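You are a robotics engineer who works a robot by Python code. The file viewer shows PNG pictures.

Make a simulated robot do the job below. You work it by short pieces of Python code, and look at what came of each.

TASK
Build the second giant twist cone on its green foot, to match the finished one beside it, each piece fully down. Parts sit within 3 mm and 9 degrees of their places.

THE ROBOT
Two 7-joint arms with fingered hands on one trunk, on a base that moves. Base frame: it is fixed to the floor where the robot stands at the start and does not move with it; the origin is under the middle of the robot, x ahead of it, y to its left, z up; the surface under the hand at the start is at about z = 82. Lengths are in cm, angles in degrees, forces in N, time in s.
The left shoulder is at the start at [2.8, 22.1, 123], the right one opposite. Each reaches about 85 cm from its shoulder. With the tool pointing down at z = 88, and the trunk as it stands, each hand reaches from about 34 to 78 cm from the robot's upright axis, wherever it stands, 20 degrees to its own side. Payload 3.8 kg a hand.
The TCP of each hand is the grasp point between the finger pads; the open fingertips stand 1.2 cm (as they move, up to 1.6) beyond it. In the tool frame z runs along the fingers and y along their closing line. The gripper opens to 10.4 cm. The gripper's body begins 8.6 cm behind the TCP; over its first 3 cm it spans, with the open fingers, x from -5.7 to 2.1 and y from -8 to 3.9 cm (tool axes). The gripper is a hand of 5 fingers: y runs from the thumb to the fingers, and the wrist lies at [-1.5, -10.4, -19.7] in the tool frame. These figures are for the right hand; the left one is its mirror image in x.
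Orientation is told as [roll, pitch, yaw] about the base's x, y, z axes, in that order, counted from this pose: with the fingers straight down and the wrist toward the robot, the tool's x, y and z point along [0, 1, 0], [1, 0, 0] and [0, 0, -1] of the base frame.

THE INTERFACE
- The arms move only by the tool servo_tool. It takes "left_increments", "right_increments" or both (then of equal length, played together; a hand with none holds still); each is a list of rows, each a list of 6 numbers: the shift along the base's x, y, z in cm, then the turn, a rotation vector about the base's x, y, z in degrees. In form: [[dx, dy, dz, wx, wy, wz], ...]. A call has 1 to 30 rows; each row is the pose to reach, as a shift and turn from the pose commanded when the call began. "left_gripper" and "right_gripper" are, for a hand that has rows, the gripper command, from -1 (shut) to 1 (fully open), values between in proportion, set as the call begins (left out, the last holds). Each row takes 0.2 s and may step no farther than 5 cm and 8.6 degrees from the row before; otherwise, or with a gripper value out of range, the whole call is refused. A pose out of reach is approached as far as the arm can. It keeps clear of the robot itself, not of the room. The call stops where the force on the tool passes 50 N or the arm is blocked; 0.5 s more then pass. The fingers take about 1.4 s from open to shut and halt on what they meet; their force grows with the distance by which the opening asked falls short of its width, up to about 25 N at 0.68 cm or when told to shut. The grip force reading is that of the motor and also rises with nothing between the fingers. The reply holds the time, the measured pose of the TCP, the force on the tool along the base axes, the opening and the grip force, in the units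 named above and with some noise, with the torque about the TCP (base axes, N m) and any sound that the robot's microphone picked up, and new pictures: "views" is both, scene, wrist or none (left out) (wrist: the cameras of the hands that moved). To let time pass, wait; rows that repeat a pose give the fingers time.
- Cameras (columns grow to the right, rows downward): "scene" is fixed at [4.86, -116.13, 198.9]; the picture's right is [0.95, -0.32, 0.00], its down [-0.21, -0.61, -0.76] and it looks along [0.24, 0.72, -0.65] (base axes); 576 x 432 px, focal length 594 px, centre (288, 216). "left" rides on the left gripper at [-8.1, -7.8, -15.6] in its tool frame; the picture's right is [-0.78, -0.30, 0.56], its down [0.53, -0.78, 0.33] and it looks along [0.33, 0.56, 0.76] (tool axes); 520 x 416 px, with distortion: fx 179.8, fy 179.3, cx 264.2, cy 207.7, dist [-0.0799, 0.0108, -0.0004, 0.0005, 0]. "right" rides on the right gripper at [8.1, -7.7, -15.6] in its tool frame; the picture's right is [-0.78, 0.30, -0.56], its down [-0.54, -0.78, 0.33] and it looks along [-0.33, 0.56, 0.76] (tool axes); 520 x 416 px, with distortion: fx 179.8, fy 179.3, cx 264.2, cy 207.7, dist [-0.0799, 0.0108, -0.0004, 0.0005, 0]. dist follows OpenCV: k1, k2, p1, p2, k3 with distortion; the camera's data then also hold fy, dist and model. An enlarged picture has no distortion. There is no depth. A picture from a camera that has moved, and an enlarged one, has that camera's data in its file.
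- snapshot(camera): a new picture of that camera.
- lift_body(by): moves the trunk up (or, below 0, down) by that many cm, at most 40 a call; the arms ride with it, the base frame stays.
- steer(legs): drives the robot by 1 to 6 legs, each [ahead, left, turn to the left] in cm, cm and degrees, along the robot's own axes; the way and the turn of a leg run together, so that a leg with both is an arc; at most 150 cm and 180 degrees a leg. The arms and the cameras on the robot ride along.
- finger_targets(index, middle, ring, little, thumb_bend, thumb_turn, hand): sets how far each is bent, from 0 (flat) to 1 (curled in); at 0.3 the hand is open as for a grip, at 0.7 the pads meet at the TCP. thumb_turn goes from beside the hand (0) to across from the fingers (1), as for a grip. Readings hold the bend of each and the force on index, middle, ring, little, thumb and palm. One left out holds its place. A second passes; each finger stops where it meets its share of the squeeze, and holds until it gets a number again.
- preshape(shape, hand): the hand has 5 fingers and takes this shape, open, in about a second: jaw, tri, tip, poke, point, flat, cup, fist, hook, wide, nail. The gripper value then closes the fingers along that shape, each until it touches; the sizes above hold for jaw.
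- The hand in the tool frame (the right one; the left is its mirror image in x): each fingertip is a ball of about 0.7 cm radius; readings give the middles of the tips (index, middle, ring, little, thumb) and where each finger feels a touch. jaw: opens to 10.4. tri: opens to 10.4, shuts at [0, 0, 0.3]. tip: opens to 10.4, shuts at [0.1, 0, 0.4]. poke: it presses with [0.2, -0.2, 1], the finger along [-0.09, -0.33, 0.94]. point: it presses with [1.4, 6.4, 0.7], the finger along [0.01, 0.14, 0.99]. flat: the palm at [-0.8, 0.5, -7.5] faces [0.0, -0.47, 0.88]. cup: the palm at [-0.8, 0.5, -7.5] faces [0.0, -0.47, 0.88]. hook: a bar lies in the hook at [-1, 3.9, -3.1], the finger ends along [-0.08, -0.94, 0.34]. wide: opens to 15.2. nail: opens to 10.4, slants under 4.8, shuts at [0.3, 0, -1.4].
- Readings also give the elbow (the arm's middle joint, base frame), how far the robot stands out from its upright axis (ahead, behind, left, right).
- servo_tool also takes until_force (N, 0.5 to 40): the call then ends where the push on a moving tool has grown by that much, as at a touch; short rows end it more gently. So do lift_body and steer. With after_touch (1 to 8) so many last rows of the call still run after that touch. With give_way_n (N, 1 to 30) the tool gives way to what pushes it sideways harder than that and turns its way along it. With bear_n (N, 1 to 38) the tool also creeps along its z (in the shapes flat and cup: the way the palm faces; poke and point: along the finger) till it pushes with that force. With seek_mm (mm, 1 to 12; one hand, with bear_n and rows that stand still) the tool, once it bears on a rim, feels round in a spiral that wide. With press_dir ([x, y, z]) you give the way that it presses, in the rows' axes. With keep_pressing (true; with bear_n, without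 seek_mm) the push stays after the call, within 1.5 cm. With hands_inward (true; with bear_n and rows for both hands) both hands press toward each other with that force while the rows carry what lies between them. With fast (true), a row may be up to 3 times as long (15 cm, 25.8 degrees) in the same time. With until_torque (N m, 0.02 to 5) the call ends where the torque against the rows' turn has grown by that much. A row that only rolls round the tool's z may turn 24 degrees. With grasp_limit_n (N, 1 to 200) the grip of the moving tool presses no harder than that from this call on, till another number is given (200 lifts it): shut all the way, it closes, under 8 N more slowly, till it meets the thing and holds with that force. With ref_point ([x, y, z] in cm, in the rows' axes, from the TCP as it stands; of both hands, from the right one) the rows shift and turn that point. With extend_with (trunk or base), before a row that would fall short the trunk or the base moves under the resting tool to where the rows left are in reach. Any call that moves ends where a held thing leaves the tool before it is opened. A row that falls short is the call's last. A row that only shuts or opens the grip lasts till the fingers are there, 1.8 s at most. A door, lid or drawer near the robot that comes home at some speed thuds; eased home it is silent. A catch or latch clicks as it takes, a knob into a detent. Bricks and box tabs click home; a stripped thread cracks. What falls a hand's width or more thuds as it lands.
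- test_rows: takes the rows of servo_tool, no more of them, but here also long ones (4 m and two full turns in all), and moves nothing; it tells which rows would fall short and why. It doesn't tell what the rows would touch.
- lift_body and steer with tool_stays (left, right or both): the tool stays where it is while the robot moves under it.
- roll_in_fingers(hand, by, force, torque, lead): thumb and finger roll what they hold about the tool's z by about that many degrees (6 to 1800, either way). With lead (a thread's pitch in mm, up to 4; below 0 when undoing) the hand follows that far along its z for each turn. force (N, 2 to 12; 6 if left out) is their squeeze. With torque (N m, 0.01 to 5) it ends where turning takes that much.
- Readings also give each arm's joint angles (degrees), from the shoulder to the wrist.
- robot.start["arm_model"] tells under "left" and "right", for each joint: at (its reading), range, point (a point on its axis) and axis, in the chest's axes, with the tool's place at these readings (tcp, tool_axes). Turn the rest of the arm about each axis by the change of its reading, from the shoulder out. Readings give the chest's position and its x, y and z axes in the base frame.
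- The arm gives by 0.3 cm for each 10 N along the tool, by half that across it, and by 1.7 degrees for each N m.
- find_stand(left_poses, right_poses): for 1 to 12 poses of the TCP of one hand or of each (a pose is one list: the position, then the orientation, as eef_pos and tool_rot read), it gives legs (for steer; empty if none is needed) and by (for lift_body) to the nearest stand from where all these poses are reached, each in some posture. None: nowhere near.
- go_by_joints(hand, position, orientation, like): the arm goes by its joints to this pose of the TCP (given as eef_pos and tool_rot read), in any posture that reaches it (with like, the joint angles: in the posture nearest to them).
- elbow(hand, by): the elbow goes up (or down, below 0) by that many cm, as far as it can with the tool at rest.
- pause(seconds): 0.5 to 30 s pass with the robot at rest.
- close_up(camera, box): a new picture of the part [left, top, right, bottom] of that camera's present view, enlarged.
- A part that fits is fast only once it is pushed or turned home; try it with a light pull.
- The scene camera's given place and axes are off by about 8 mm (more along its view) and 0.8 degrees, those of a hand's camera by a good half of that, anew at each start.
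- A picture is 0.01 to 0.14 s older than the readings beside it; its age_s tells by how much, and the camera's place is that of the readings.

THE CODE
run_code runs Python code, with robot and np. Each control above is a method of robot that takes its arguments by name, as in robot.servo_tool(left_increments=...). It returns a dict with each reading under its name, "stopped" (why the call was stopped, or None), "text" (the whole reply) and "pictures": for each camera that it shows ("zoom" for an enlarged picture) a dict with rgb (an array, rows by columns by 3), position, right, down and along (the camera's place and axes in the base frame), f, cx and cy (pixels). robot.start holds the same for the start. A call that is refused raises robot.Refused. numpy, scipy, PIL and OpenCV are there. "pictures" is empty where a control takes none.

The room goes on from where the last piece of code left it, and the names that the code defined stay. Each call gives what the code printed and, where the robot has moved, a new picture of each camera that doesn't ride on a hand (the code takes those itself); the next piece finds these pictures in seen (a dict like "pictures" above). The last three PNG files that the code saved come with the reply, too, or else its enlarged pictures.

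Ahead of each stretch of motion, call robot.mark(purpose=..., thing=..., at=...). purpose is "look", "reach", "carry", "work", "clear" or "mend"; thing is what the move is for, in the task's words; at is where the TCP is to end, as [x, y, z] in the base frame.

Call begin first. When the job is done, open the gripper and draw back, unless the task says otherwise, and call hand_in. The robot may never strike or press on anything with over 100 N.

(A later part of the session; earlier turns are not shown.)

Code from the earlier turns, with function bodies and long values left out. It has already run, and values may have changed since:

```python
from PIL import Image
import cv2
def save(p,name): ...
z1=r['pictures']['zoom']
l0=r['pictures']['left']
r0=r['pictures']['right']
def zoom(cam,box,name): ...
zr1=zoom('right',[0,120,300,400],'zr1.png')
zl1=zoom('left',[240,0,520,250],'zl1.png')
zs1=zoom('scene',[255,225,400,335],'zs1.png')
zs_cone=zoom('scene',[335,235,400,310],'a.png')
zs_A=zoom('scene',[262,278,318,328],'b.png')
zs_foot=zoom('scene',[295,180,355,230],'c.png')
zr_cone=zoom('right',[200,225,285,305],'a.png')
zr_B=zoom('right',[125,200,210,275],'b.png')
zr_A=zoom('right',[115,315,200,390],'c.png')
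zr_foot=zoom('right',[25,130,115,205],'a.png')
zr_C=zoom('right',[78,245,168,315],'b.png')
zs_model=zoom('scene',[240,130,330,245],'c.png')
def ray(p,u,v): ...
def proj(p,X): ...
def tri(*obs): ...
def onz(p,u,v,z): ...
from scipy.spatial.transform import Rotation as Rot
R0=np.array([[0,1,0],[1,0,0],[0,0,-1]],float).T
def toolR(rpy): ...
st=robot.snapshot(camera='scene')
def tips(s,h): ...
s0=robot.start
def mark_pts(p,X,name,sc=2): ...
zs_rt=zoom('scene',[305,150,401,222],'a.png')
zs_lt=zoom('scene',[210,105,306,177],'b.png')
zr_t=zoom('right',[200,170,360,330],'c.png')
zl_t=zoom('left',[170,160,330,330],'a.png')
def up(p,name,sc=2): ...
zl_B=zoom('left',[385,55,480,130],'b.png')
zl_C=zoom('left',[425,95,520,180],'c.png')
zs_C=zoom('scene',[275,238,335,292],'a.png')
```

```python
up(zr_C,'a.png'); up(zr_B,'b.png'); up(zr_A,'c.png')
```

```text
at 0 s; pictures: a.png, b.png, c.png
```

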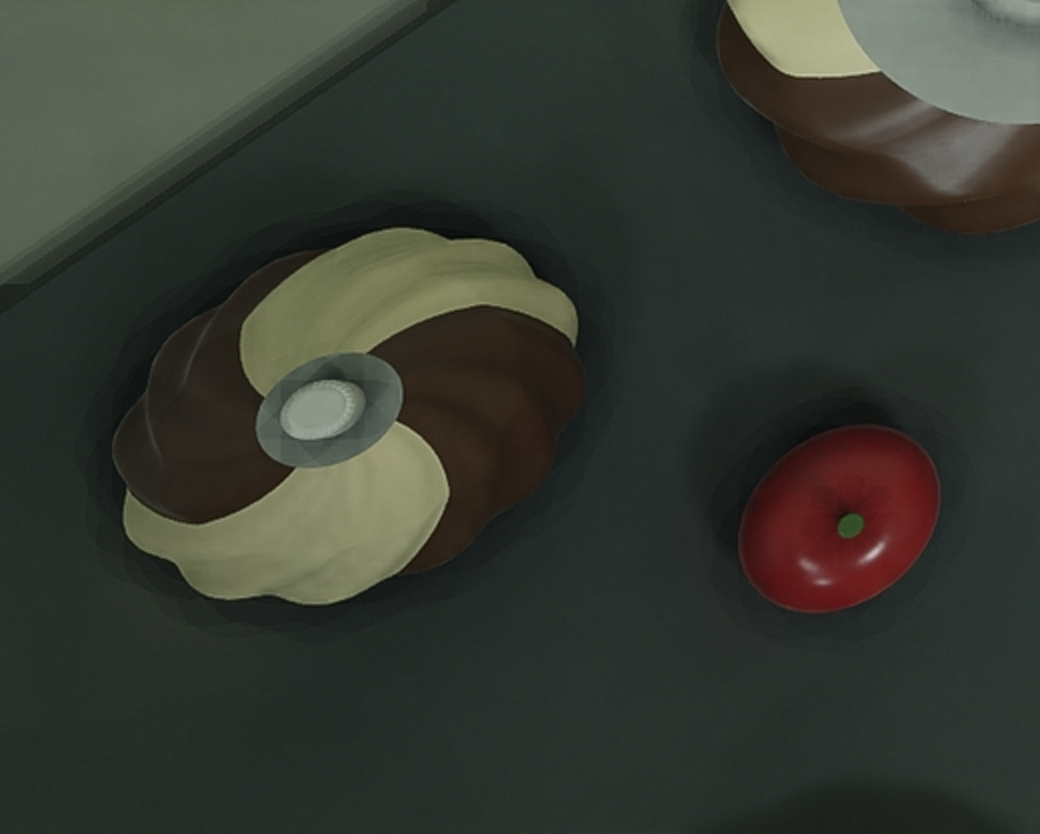

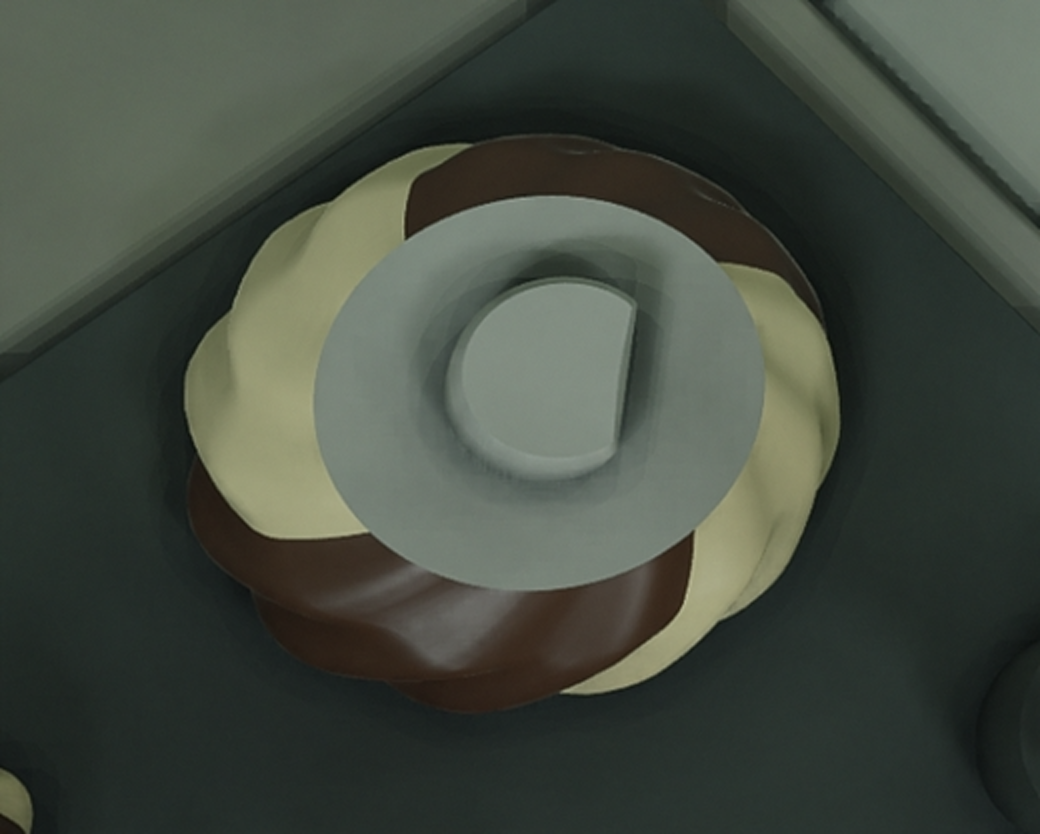

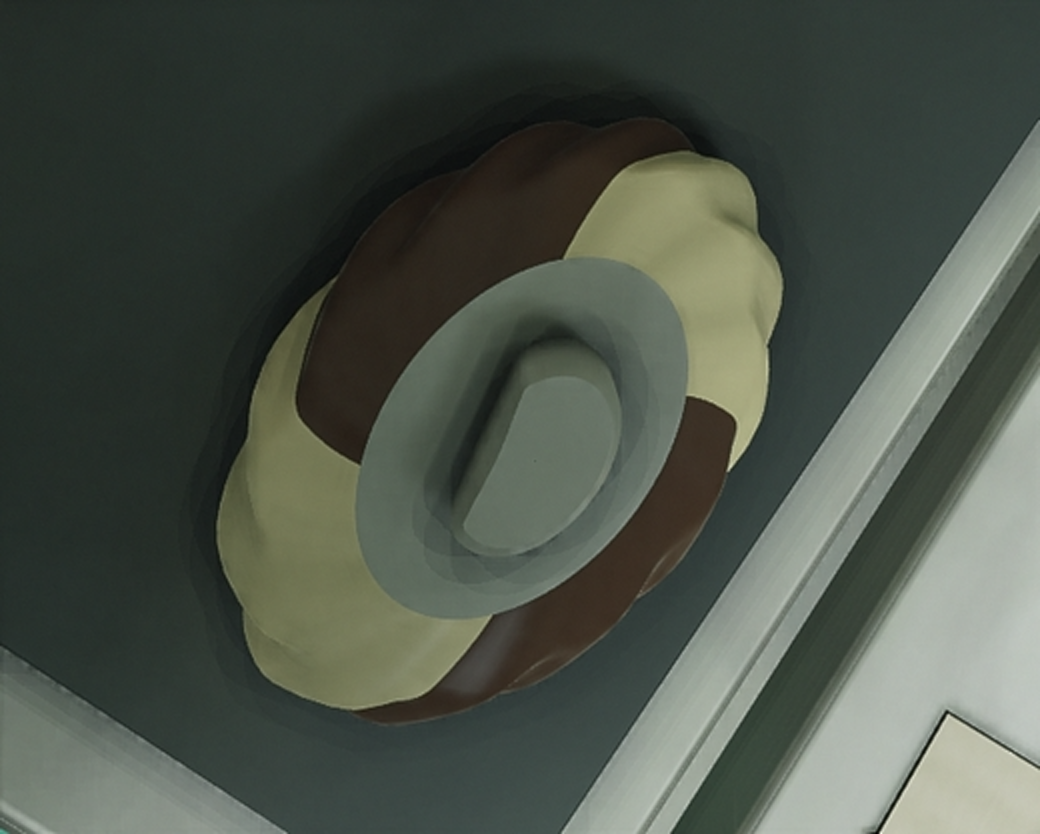

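```python
from scipy.optimize import least_squares
CAL={'scene':np.zeros(6),'left':np.zeros(6),'right':np.zeros(6)}
def cor(p,c=None):
    c=CAL[p['cam']] if c is None else c
    M=np.stack([p['right'],p['down'],p['along']],1)
    U,_,Vt=np.linalg.svd(M);M=U@Vt
    M2=M@Rot.from_rotvec(c[3:],degrees=True).as_matrix()
    q=dict(p);q['position']=p['position']+M@c[:3];q['right'],q['down'],q['along']=M2.T
    return q
for p in (z1,zs1,zs_cone,zs_A,zs_foot,zs_model,zs_rt,zs_lt,zs_C): p['cam']='scene'
for p in (r0,zr1,zr_cone,zr_B,zr_A,zr_foot,zr_C,zr_t): p['cam']='right'
for p in (l0,zl1,zl_t,zl_B,zl_C): p['cam']='left'
def zoom(cam,box,name=None,sc=2):
    r=robot.close_up(camera=cam,box=[int(round(b)) for b in box]); p=r['pictures']['zoom']; p['cam']=cam
    if name: up(p,name,sc)
    return p
def h(u,v): return ((u+.5)/2-.5,(v+.5)/2-.5)
# obs: (pic, name, k, (u,v), sigma cm)
OBS=[]
def ob(p,n,k,u,v,s=0.03): OBS.append((p,n,k,h(u,v),s))
for k,uv in enumerate([(405,240),(368,533),(694,530),(720,263)]): ob(zr_B,'B',k,*uv)
for k,uv in enumerate([(211,500),(586,500),(797,232)]): ob(zl_B,'B',k,*uv)
ob(zs_cone,'B',0,340,124,.08);ob(zs_cone,'B',1,149,247);ob(zs_C,'B',1,983,296)
for k,uv in enumerate([(564,260),(360,464),(494,615),(687,397)]): ob(zr_A,'A',k,*uv)
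for k,uv in enumerate([(627,293),(357,269),(333,473),(595,489)]): ob(zs_A,'A',k,*uv)
for k,uv in enumerate([(369,353),(265,396),(297,466),(395,421)]): ob(zr_C,'C',k,*uv)
ob(zs_C,'C',2,389,231);ob(zs_C,'C',3,463,244)
for k,uv in enumerate([(348,447),(362,514),(486,497),(496,431)]): ob(zl_C,'C',k,*uv)
ob(zs_C,'stem',None,652,526);ob(zr_C,'stem',None,850,525);ob(zl1,'stem',None,1016,322,.1)
ob(zs_cone,'k1',None,500,210,.06);ob(zs_cone,'k2',None,521,340,.06);ob(zr_t,'k1',None,297,461,.06);ob(zr_t,'k2',None,371,532,.06)
ob(zs_lt,'mch',None,842,452,.15);ob(zl1,'mch',None,222,156,.2)
TR=tips(s0,'right');TL=tips(s0,'left')
FIX=[(zs_rt,TR[4],h(277,662),.3),(zs_rt,TR[2],h(903,613),.2),(zs_rt,TR[1],h(863,580),.2),(zs_lt,TL[4],h(255,640),.3),
(zr_t,TR[4],h(303,722),.4),(zr_t,TR[0],h(468,160),.2),(zr_t,TR[1],h(521,198),.2),(zr_t,TR[2],h(580,224),.2),
(zl_t,TL[4],h(675,705),.4),(zl_t,TL[0],h(526,186),.2),(zl_t,TL[1],h(482,223),.2),(zl_t,TL[2],h(426,247),.2)]
P={'B':np.array([54,-13,88,3.2,74.]),'A':np.array([34.5,-22,88,2.5,15.]),'C':np.array([42,-8,89,.8,10.]),'stem':np.array([43,-16,89.]),'k1':np.array([52.8,-24.8,100.5]),'k2':np.array([51.8,-28.3,100.5]),'mch':np.array([44,8,113.])}
def pt(v,k):
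    if k is None: return v[:3]
    a=np.radians(v[4]+90*k); return np.array([v[0]+v[3]*np.cos(a),v[1]+v[3]*np.sin(a),v[2]])
def rres(q,X,uv):
    o,d=ray(q,*uv); e=np.cross(d,q['down']);e/=np.linalg.norm(e);f=np.cross(d,e)
    return np.array([(X-o)@e,(X-o)@f])
def BA(verbose=True):
    names=list(P);cams=['scene','left','right']
    x0=np.concatenate([CAL[c] for c in cams]+[P[n] for n in names])
    def un(x):
        C={c:x[6*i:6*i+6] for i,c in enumerate(cams)};i=18;Q={}
        for n in names: Q[n]=x[i:i+len(P[n])];i+=len(P[n])
        return C,Q
    def f(x):
        C,Q=un(x);r=[];cache={}
        def cc(p):
            if id(p) not in cache: cache[id(p)]=cor(p,C[p['cam']])
            return cache[id(p)]
        for p,n,k,uv,s in OBS: r.append(rres(cc(p),pt(Q[n],k),uv)/s)
        for p,X,uv,s in FIX: r.append(rres(cc(p),X,uv)/s)
        r.append([(Q['k1'][2]-Q['k2'][2])/.05])
        r.append(C['scene']/[.8,.8,1.3,.8,.8,.8])
        for c in ('left','right'): r.append(C[c]/[.45,.45,.7,.45,.45,.45])
        return np.concatenate(r)
    s=least_squares(f,x0);C,Q=un(s.x);CAL.update(C);P.update(Q)
    sd=np.sqrt(np.diag(np.linalg.pinv(s.jac.T@s.jac)));Cs,Qs=un(sd)
    if verbose:
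        for c in cams: print(c,C[c].round(2),Cs[c].round(2))
        for n in names: print(n,Q[n].round(2),Qs[n].round(2))
        print('cost',s.cost); print(s.fun[:2*len(OBS)+2*len(FIX)].round(1).reshape(-1,2).tolist())
np.set_printoptions(suppress=True,linewidth=160)
BA()
```

```text
scene [ 0.31 -0.1   0.16 -0.49 -0.34  0.11] [0.53 0.58 0.63 0.23 0.21 0.26]
left [ 0.53 -0.02  0.96  0.25 -0.01 -0.58] [0.15 0.14 0.23 0.25 0.28 0.2 ]
right [ 0.2  -0.38  0.71  0.17  0.18  0.53] [0.17 0.14 0.21 0.27 0.32 0.23]
B [ 54.92 -13.14  86.66   4.03  71.  ] [0.16 0.12 0.22 0.02 0.26]
A [ 34.63 -22.3   86.43   2.7   20.83] [0.16 0.15 0.22 0.02 0.32]
C [42.73 -7.92 87.53  0.9   7.48] [0.14 0.13 0.22 0.01 0.71]
stem [ 43.63 -16.07  87.74] [0.15 0.13 0.21]
k1 [ 53.12 -24.97  99.41] [0.13 0.12 0.16]
k2 [ 52.04 -28.59  99.41] [0.14 0.13 0.16]
mch [ 43.64   8.06 112.1 ] [0.21 0.24 0.23]
cost 90.99013759566793
[[-2.0, 0.2], [0.8, 1.2], [-1.0, -1.7], [1.4, -0.1], [0.3, 1.3], [-0.4, -4.9], [0.0, 2.4], [7.5, -1.1], [-1.8, 0.3], [-1.6, 1.0], [-1.0, 1.4], [-0.1, -0.6], [-0.1, -0.0], [-0.1, 0.1], [2.5, 1.3], [-1.9, -0.9], [1.4, 0.8], [-0.5, -1.1], [0.9, 0.3], [-0.5, 0.2], [1.0, 0.1], [0.1, -0.3], [-0.4, 0.5], [0.5, -1.9], [-2.8, 0.1], [0.7, 0.1], [-1.3, -1.4], [3.4, 2.8], [-0.9, 0.2], [0.5, -0.5], [-0.1, -0.9], [0.3, 0.0], [-0.4, 0.0], [-0.3, 0.2], [0.3, -0.3], [-0.0, 0.2], [-0.2, -0.1], [0.4, -0.1], [-0.8, -0.1], [-0.8, 0.1], [0.6, 0.2], [-0.2, 0.4], [0.2, 0.1], [0.3, 0.0], [0.1, -0.4], [0.5, 0.3], [-0.6, -0.2], [-0.0, 0.2], [0.0, -0.1]]
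at 0 s; pictures: none, as the robot has not moved
```

```python
OBS=[o for o in OBS if not (o[0] is zs_cone and o[1]=='B' and o[2]==0)]
OBS=[(p,n,k,uv,(.08 if p['cam']=='left' and n in 'BC' else s)) for p,n,k,uv,s in OBS]
BA()
def ortho(p,cx,cy,z,half,n=800,grid=None):
    # picture: up = +x, left = +y
    q=cor(p);t=(np.arange(n)-(n-1)/2)*2*half/n
    Y,X=np.meshgrid(cy-t,cx-t)
    W=np.stack([X,Y,np.full_like(X,z)],-1).reshape(-1,3)
    uv=proj(q,W).reshape(n,n,2).astype(np.float32)
    im=cv2.remap(p['rgb'],uv[...,0],uv[...,1],cv2.INTER_CUBIC)
    if grid:
        for g in np.arange(np.ceil((cx-half)/grid)*grid,cx+half,grid):
            r=int(round((n-1)/2-(g-cx)*n/2/half));im[r:r+1,::4]=(255,255,0);cv2.putText(im,'%g'%round(g,1),(2,r-2),0,.4,(255,255,0),1)
        for g in np.arange(np.ceil((cy-half)/grid)*grid,cy+half,grid):
            c=int(round((n-1)/2-(g-cy)*n/2/half));im[::4,c:c+1]=(255,255,0);cv2.putText(im,'%g'%round(g,1),(c+2,12),0,.4,(255,255,0),1)
    return im
def bright(im,g=.65): return (255*(im/255.)**g).astype(np.uint8)
Image.fromarray(bright(ortho(z1,48,-8,82,32,900,5))).save('a.png')
Image.fromarray(bright(ortho(r0,48,-8,82,32,900,5))).save('b.png')
up(zr_foot,'c.png')
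```

```text
scene [ 0.2  -0.02 -0.73 -0.47 -0.33  0.18] [0.55 0.59 0.68 0.23 0.21 0.27]
left [ 0.52 -0.14  0.8  -0.04  0.01 -0.36] [0.17 0.15 0.26 0.3  0.34 0.22]
right [ 0.19 -0.44  0.71  0.    0.11  0.31] [0.17 0.14 0.22 0.28 0.33 0.24]
B [ 54.8  -13.18  86.57   4.03  71.36] [0.17 0.13 0.23 0.03 0.3 ]
A [ 34.46 -22.4   86.35   2.72  20.86] [0.17 0.16 0.24 0.02 0.33]
C [42.6  -7.98 87.52  0.91  8.24] [0.15 0.14 0.23 0.01 0.87]
stem [ 43.51 -16.14  87.67] [0.15 0.14 0.23]
k1 [ 53.09 -25.02  99.3 ] [0.13 0.12 0.16]
k2 [ 52.01 -28.67  99.31] [0.14 0.14 0.16]
mch [ 43.53   8.   112.24] [0.22 0.25 0.23]
cost 27.88610914798665
[[-1.5, -0.2], [0.4, 0.7], [-1.2, -1.2], [1.9, 0.5], [0.2, 0.3], [-0.2, -1.9], [0.4, 1.3], [-0.0, -0.3], [0.2, 0.4], [-0.9, 1.2], [0.2, -0.7], [0.3, -0.1], [0.1, -0.1], [2.4, 1.4], [-2.1, -1.1], [1.1, 0.7], [-0.9, -1.0], [0.9, 0.5], [-0.6, -0.1], [0.4, -0.1], [-0.3, 0.0], [-0.3, 0.7], [0.5, -1.2], [-1.1, 0.1], [0.1, 0.0], [-0.7, -0.3], [1.3, 1.3], [-0.6, 0.2], [0.2, -0.4], [0.0, -0.9], [0.3, 0.0], [-0.4, 0.0], [-0.3, 0.2], [0.3, -0.3], [-0.0, 0.1], [-0.1, -0.1], [0.3, -0.0], [-0.6, 0.1], [-0.6, 0.3], [0.0, -0.0], [-0.2, 0.5], [0.1, 0.1], [0.2, 0.0], [-0.0, -0.4], [0.5, 0.4], [-0.6, -0.4], [-0.1, 0.1], [-0.1, -0.2]]
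at 0 s; pictures: a.png, b.png, c.png
```

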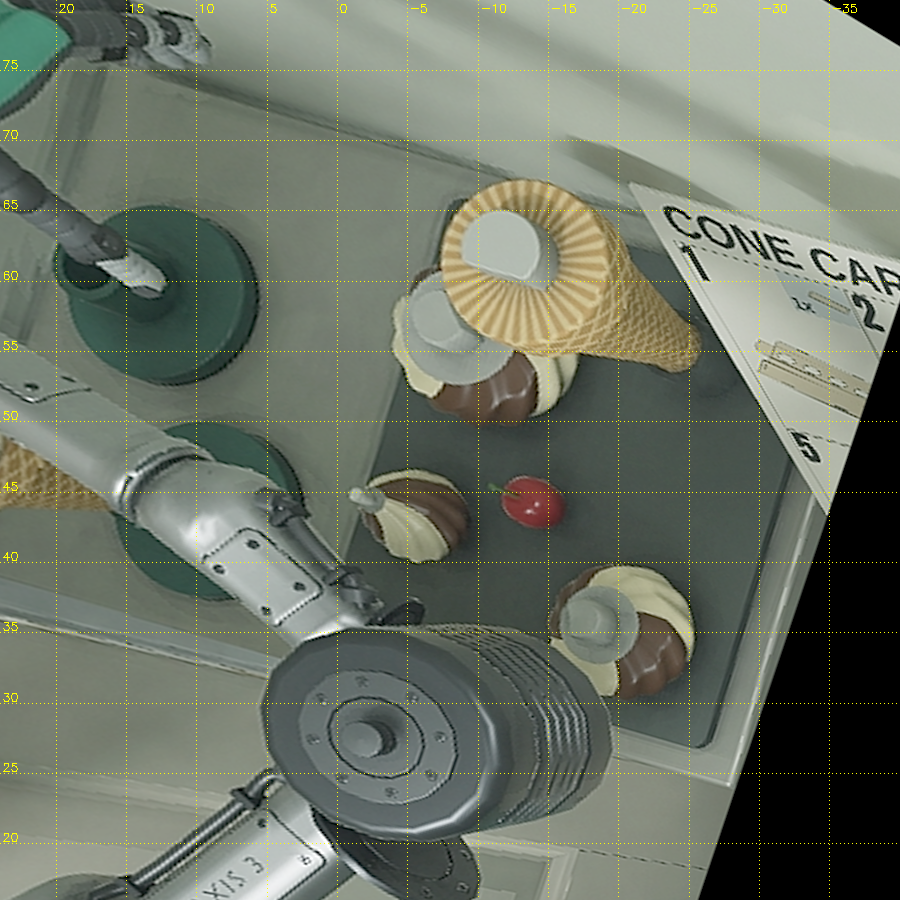

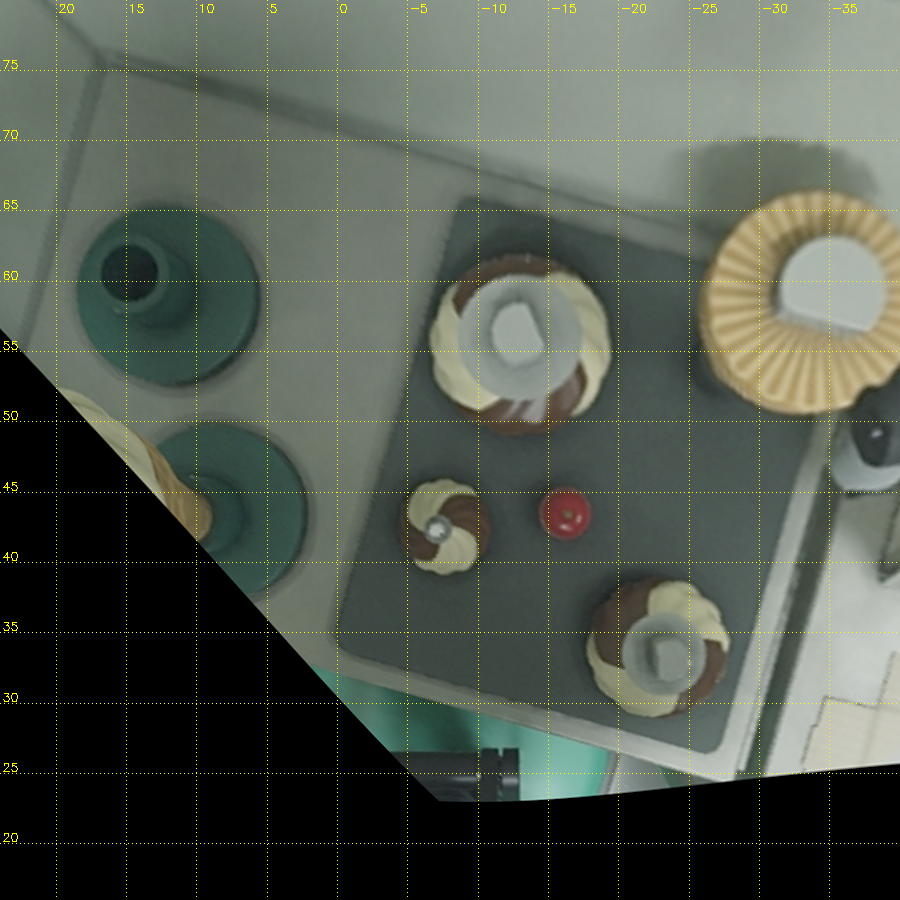

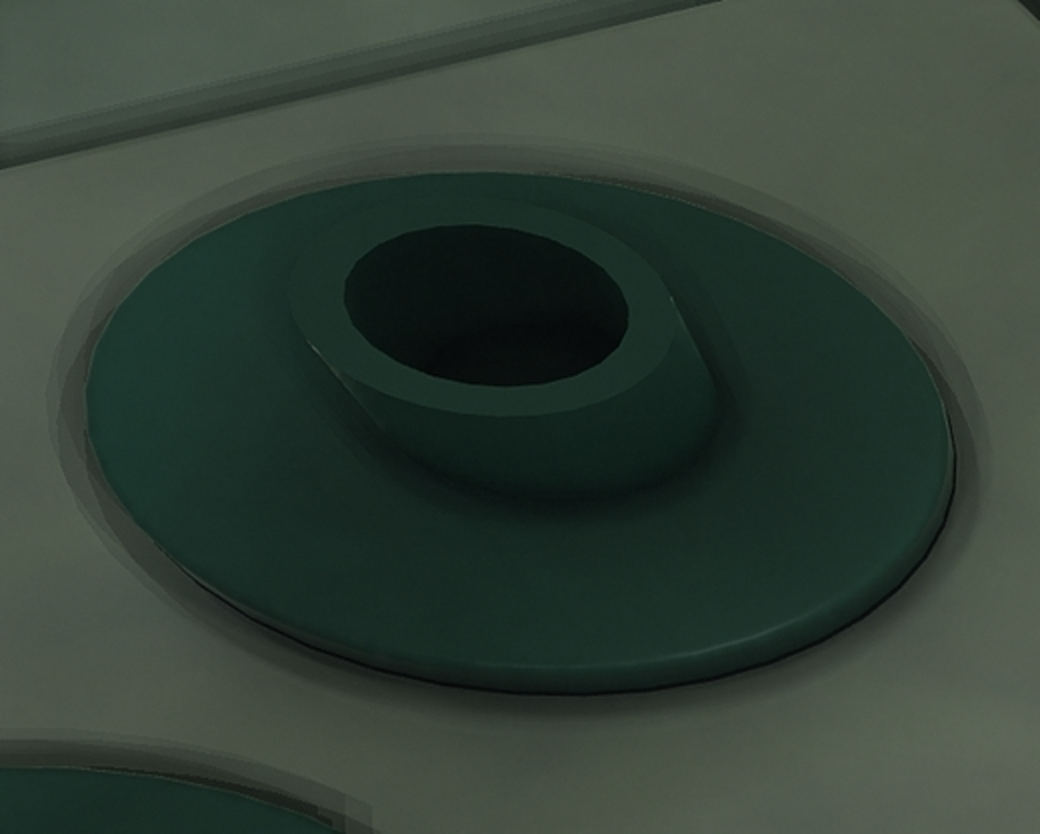

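```python
a=bright(ortho(zr_B,54.8,-13.2,86.6,7,700,2));b=bright(ortho(zr_A,34.5,-22.4,86.4,6,700,2));c=bright(ortho(zr_C,42.6,-8,84.5,4.5,700,2))
Image.fromarray(np.hstack([a,b])).save('a.png')
d=bright(ortho(zr_cone,53.6,-27.2,99.3,6,700,2))
Image.fromarray(np.hstack([c,d])).save('b.png')
zl_m=zoom('left',[255,0,425,245],'c.png')
```

```text
at 0 s; pictures: a.png, b.png, c.png
```

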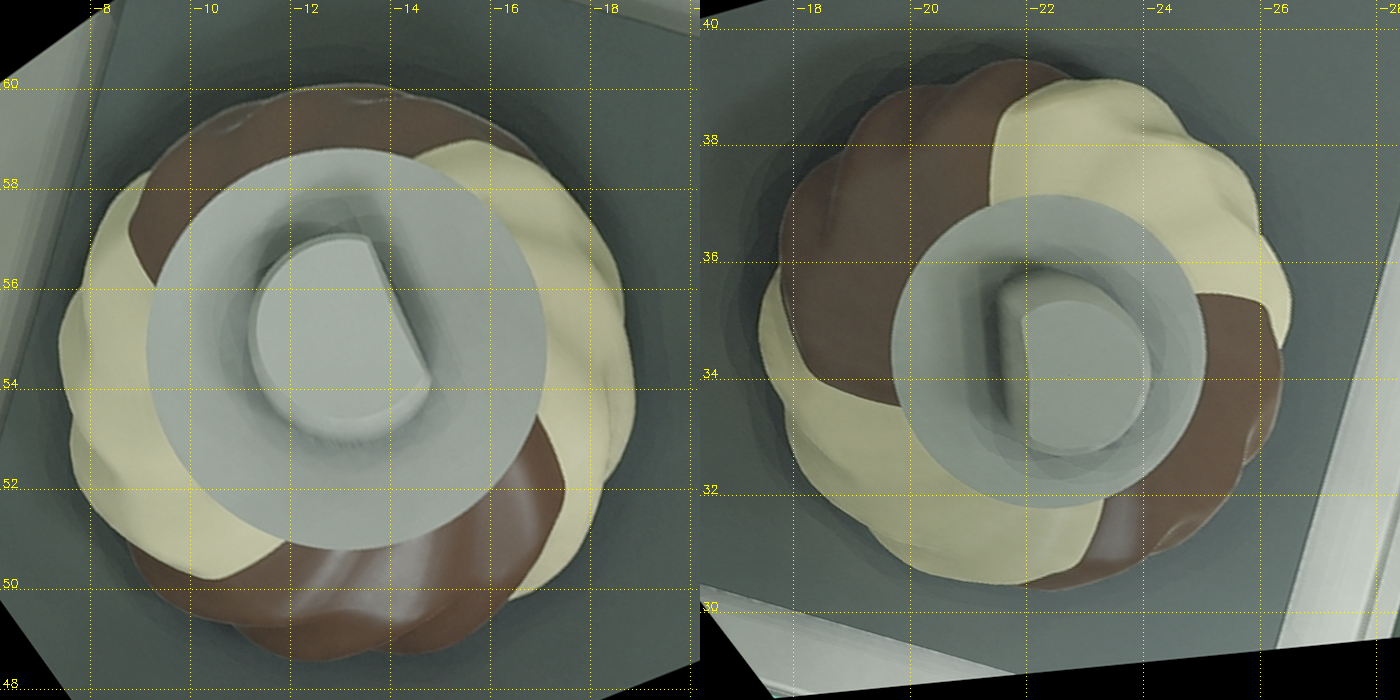

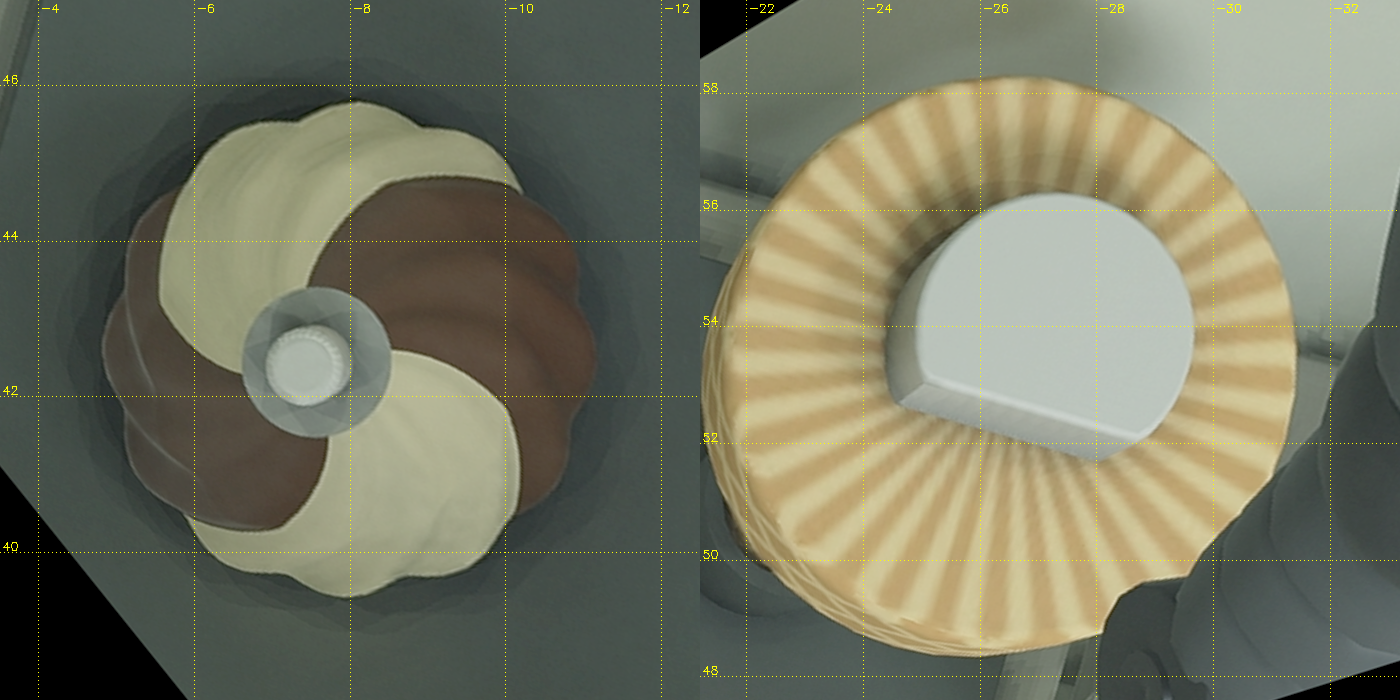

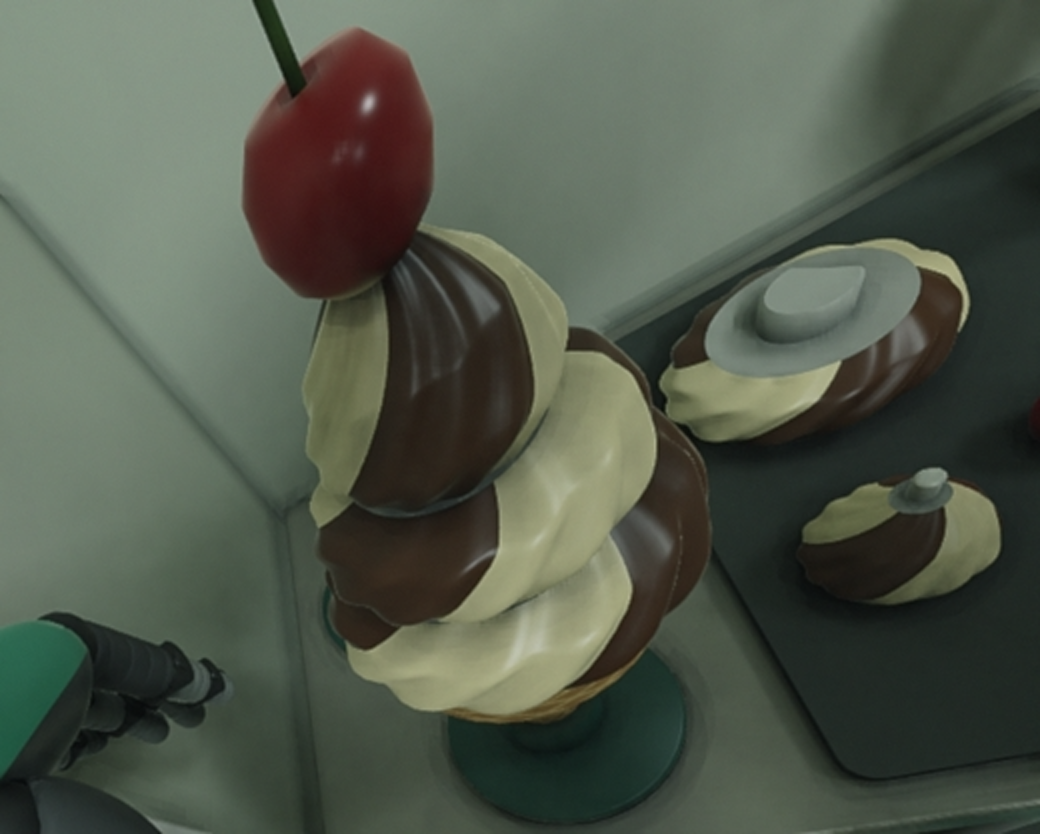

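```python
from scipy.ndimage import map_coordinates, gaussian_filter
def edges(p,c,a0=0,a1=360,w=.25,n=60,sign=0):
    q=cor(p);im=gaussian_filter(p['rgb'].astype(float),(.8,.8,0));out=[]
    t=np.linspace(-w,w,41)
    for a in np.radians(np.linspace(a0,a1,n,endpoint=False)):
        W=np.stack([c[0]+(c[3]+t)*np.cos(a),c[1]+(c[3]+t)*np.sin(a),np.full_like(t,c[2])],1)
        uv=proj(q,W)
        if uv.min()<1 or uv[:,0].max()>im.shape[1]-2 or uv[:,1].max()>im.shape[0]-2: continue
        pr=np.stack([map_coordinates(im[...,k],[uv[:,1],uv[:,0]],order=3,prefilter=False) for k in range(3)],1)
        g=np.gradient(pr,axis=0); m=np.linalg.norm(g,axis=1) if sign==0 else sign*g.sum(1)
        i=int(np.argmax(m))
        if 0<i<40:
            d=.5*(m[i-1]-m[i+1])/(m[i-1]-2*m[i]+m[i+1]+1e-12)
            out.append(uv[i]+d*(uv[i+1]-uv[i-1])/2)
    return np.array(out)
def rays(q,uv):
    uv=np.atleast_2d(uv)
    if q.get('dist') is not None: return np.array([ray(q,*x)[1] for x in uv])
    d=q['along']+np.outer((uv[:,0]-q['cx'])/q['f'],q['right'])+np.outer((uv[:,1]-q['cy'])/q['f'],q['down'])
    return d/np.linalg.norm(d,axis=1)[:,None]
def onzs(q,uv,z):
    d=rays(q,uv);return q['position']+d*((z-q['position'][2])/d[:,2])[:,None]
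def cres(q,uv,c): 
    X=onzs(q,uv,c[2]);return np.hypot(X[:,0]-c[0],X[:,1]-c[1])-c[3]
def fitc(obs,c0,fixz=False):
    def f(c):
        return np.concatenate([cres(cor(p),uv,c) for p,uv in obs]+[[(c[2]-c0[2])*(100 if fixz else 1e-3)]])
    s=least_squares(f,np.array(c0,float),loss='soft_l1',f_scale=.02);return s.x,np.median(np.abs(s.fun))
def circ(c,n=90):
    a=np.linspace(0,2*np.pi,n);return np.stack([c[0]+c[3]*np.cos(a),c[1]+c[3]*np.sin(a),np.full(n,c[2])],1)
def draw(p,curves,name=None,sc=2,pts=(),g=.7):
    im=cv2.resize(bright(p['rgb'],g),None,fx=sc,fy=sc,interpolation=cv2.INTER_CUBIC);q=cor(p)
    for W in curves:
        for u,v in proj(q,W): cv2.circle(im,(int(round((u+.5)*sc-.5)),int(round((v+.5)*sc-.5))),1,(255,0,0),-1)
    for u,v in pts: cv2.circle(im,(int(round((u+.5)*sc-.5)),int(round((v+.5)*sc-.5))),1,(0,255,255),-1)
    if name: Image.fromarray(im).save(name)
    return im
def H(l): return (np.array(l,float)+.5)/2-.5
hole,e=fitc([(zr_foot,H([(345,292),(470,224),(629,315),(505,386),(400,362),(580,252)])),(zs_foot,np.array([(245,144),(262,120),(295,111),(262,168),(290,177)],float))],[58.6,11.5,86,2]);print(hole,e)
for it in range(2):
    e1=edges(zr_foot,hole,sign=1,w=.2);e2=edges(zs_foot,hole,70,230,sign=1,w=.2)
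    hole,e=fitc([(zr_foot,e1),(zs_foot,e2)],hole);print(hole,e)
rim,e=fitc([(zs_cone,H([(322,330),(400,195),(550,156),(720,195),(815,340),(560,505),(400,440),(740,465)])),(zr_t,H([(320,337),(448,480),(410,375),(240,375),(410,575),(260,600)]))],[53.4,-26.5,98,4.7]);print('rim',rim,e)
pegK,e=fitc([(zs_cone,H([(570,191),(640,205),(688,270),(660,325),(590,349)])),(zr_t,H([(355,400),(398,425),(412,470),(398,510),(310,420)]))],[53.7,-27.2,99.3,2.3]);print('pegK',pegK,e)
draw(zs_foot,[circ(hole)],'a.png',pts=e2);draw(zs_cone,[circ(rim),circ(pegK)],'b.png');draw(zr_cone,[circ(rim),circ(pegK)],'c.png')
```

```text
[58.72286954 11.47644926 87.38232601  1.82722525] 0.008397800517833676
[58.74980645 11.55470986 87.26247049  1.83167076] 0.006229525065753139
[58.74981472 11.55468133 87.26246743  1.83160864] 0.00666192436109081
rim [ 53.85421436 -27.18279311  97.70724806   5.11356221] 0.04265612745577485
pegK [ 53.84396079 -27.15445268  99.40644794   2.36938814] 0.035024837911441065
at 0 s; pictures: a.png, b.png, c.png
```

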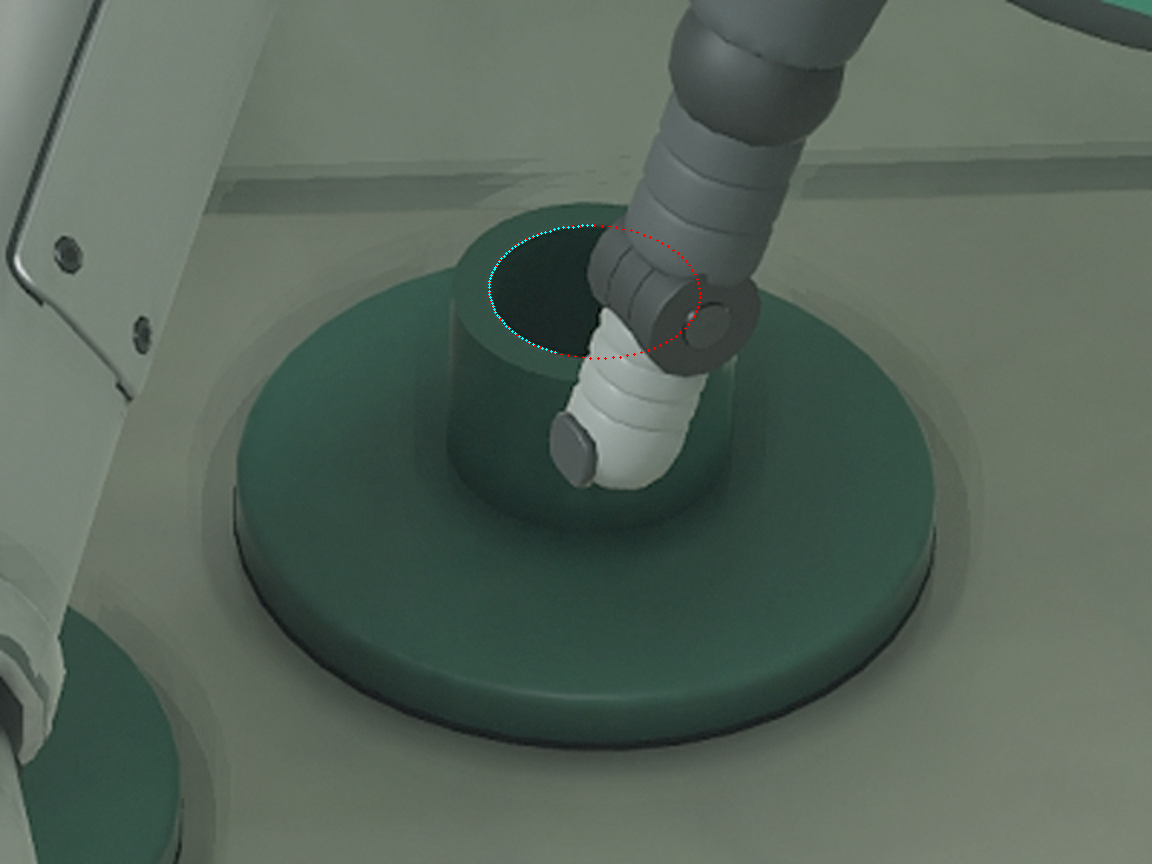

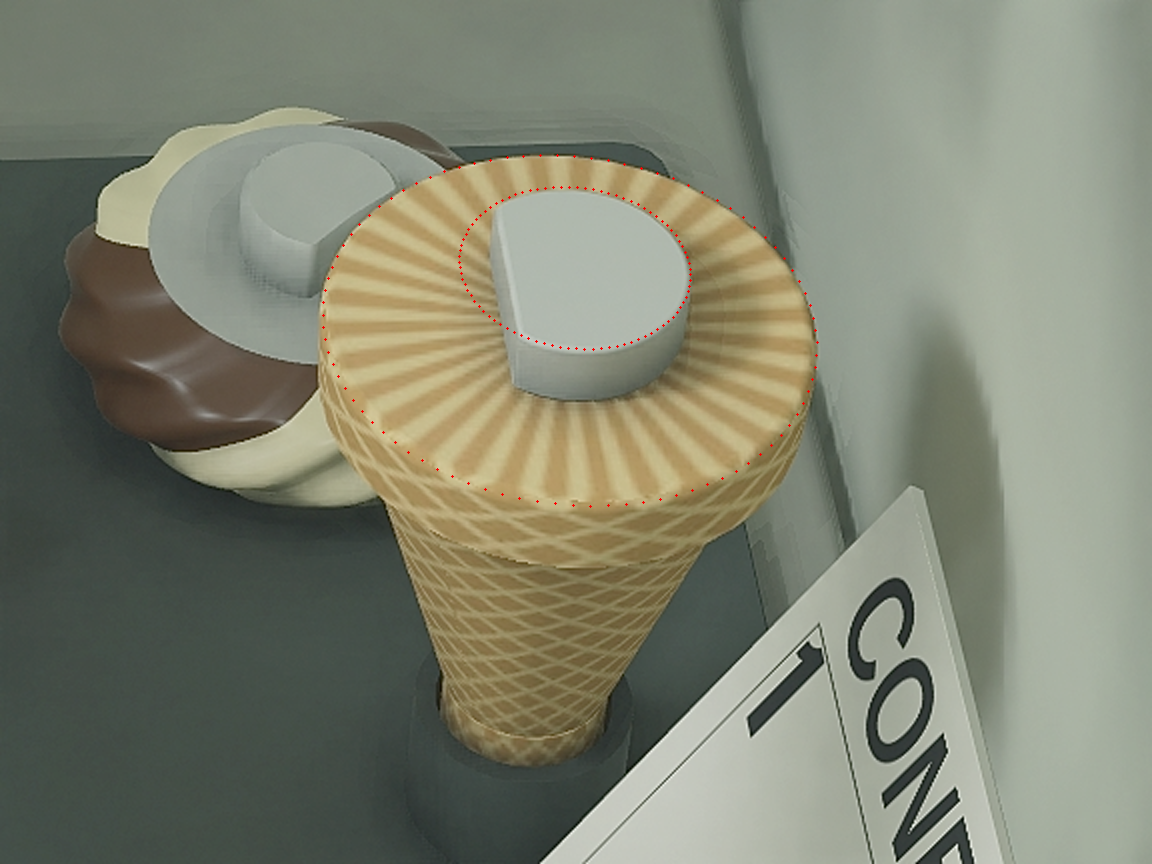

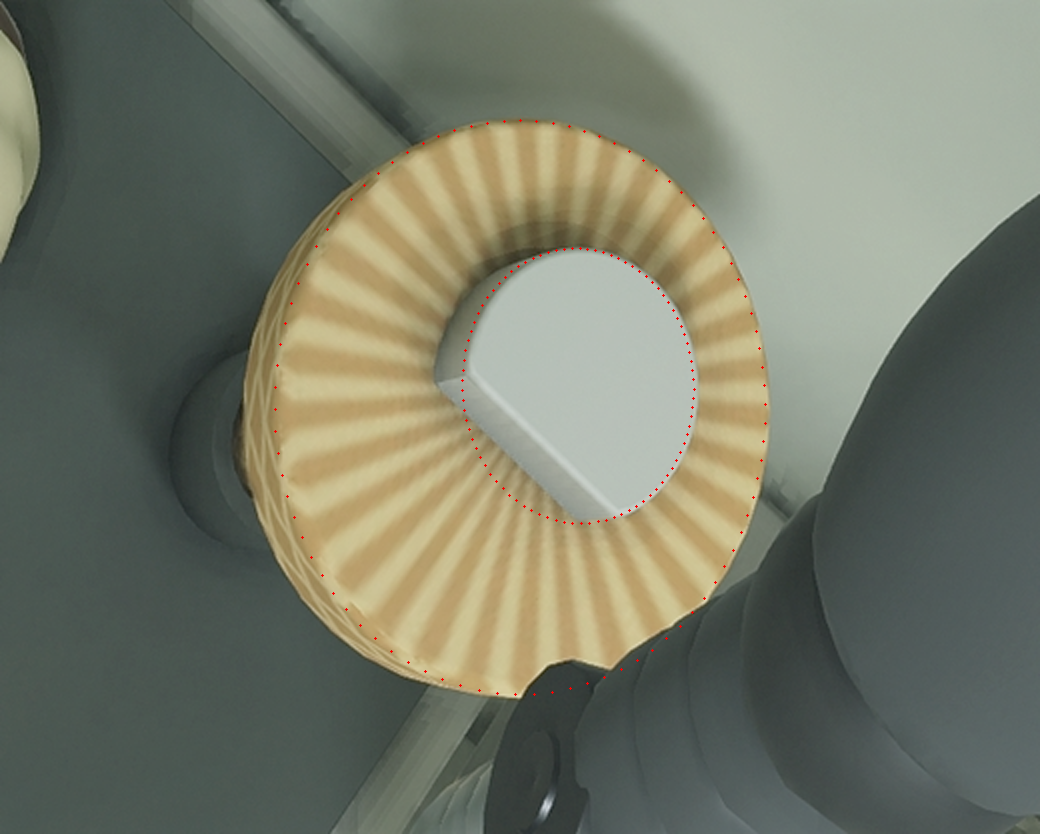

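```python
def T(*o): return tri(*[(cor(p),)+h(u,v) for p,u,v in o])
print('B c',T((zr_B,633,308),(zl_B,443,238)),T((zr_B,612,448),(zl_B,641,232),(zs_cone,313,243)))
print('A c',T((zr_A,463,528),(zs_A,392,292)),T((zr_A,527,387),(zs_A,527,252)))
print('C top',T((zr_C,314,412),(zs_C,437,160),(zl_C,452,416)))
pegB,e=fitc([(zr_B,H([(565,282),(510,296),(470,335),(462,375),(485,430),(555,458),(600,290)])),(zl_B,H([(365,328),(385,282),(440,368),(550,338),(610,292)])),(zs_cone,H([(243,190),(310,142),(380,163),(270,228)]))],[54.8,-13.2,88.2,1.8]);print('pegB',pegB,e)
pegA,e=fitc([(zr_A,H([(565,377),(610,400),(615,440),(580,510),(500,550)])),(zs_A,H([(392,310),(420,352),(480,368),(545,338),(560,298)]))],[34.5,-22.4,88,1.3]);print('pegA',pegA,e)
stand,e=fitc([(zs_cone,H([(412,705),(440,757),(530,779),(600,760),(631,710)])),(zr_cone,H([(213,455),(222,405),(228,505)]))],[53.85,-27.2,86,2.6]);print('stand',stand,e)
fb,e=fitc([(zs_foot,H([(234,520),(300,655),(450,728),(610,750),(800,712),(920,600)])),(zr_foot,H([(956,470),(900,590),(750,671),(560,695),(350,657),(220,598)]))],[58.7,11.5,82,6.2]);print('foot bottom',fb,e)
ft,e=fitc([(zs_foot,H([(238,465),(270,380),(400,283),(600,697),(880,365),(400,655),(850,622)])),(zr_foot,H([(88,390),(200,230),(470,172),(750,225),(920,345),(550,667),(850,598)]))],[58.7,11.5,83,6.2]);print('foot top',ft,e)
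q=cor(zs_cone)
for z in np.arange(84,88,.5): print(z,onz(q,*h(524,740),z).round(2))
zr_p=zoom('right',[220,270,400,414],'a.png')
zs_p=zoom('scene',[300,240,450,352],'b.png')
```

```text
B c (array([ 56.47, -13.53,  88.29]), [0.04, 0.04]) (array([ 53.89, -14.63,  88.34]), [0.07, 0.06, 0.02])
A c (array([ 33.4 , -21.76,  87.96]), [0.01, 0.01]) (array([ 35.44, -21.64,  87.97]), [0.04, 0.04])
C top (array([42.58, -7.96, 88.76]), [0.04, 0.02, 0.04])
pegB [ 54.7810659  -13.13039764  88.32405122   1.72700356] 0.02449118359144853
pegA [ 34.4640911  -22.4265669   88.04799728   1.22652902] 0.007119830430687646
stand [ 53.65873702 -27.28056978  86.36778517   2.40651269] 0.013194265177938647
foot bottom [58.74676333 11.50814625 82.1305396   6.20327541] 0.014891061504612502
foot top [58.73885658 11.50956569 83.27956269  6.09391957] 0.02644814766150727
84.0 [ 54.22 -26.63  84.  ]
84.5 [ 54.01 -27.02  84.5 ]
85.0 [ 53.79 -27.41  85.  ]
85.5 [ 53.58 -27.8   85.5 ]
86.0 [ 53.37 -28.19  86.  ]
86.5 [ 53.15 -28.58  86.5 ]
87.0 [ 52.94 -28.97  87.  ]
87.5 [ 52.73 -29.36  87.5 ]
at 0 s; pictures: a.png, b.png
```

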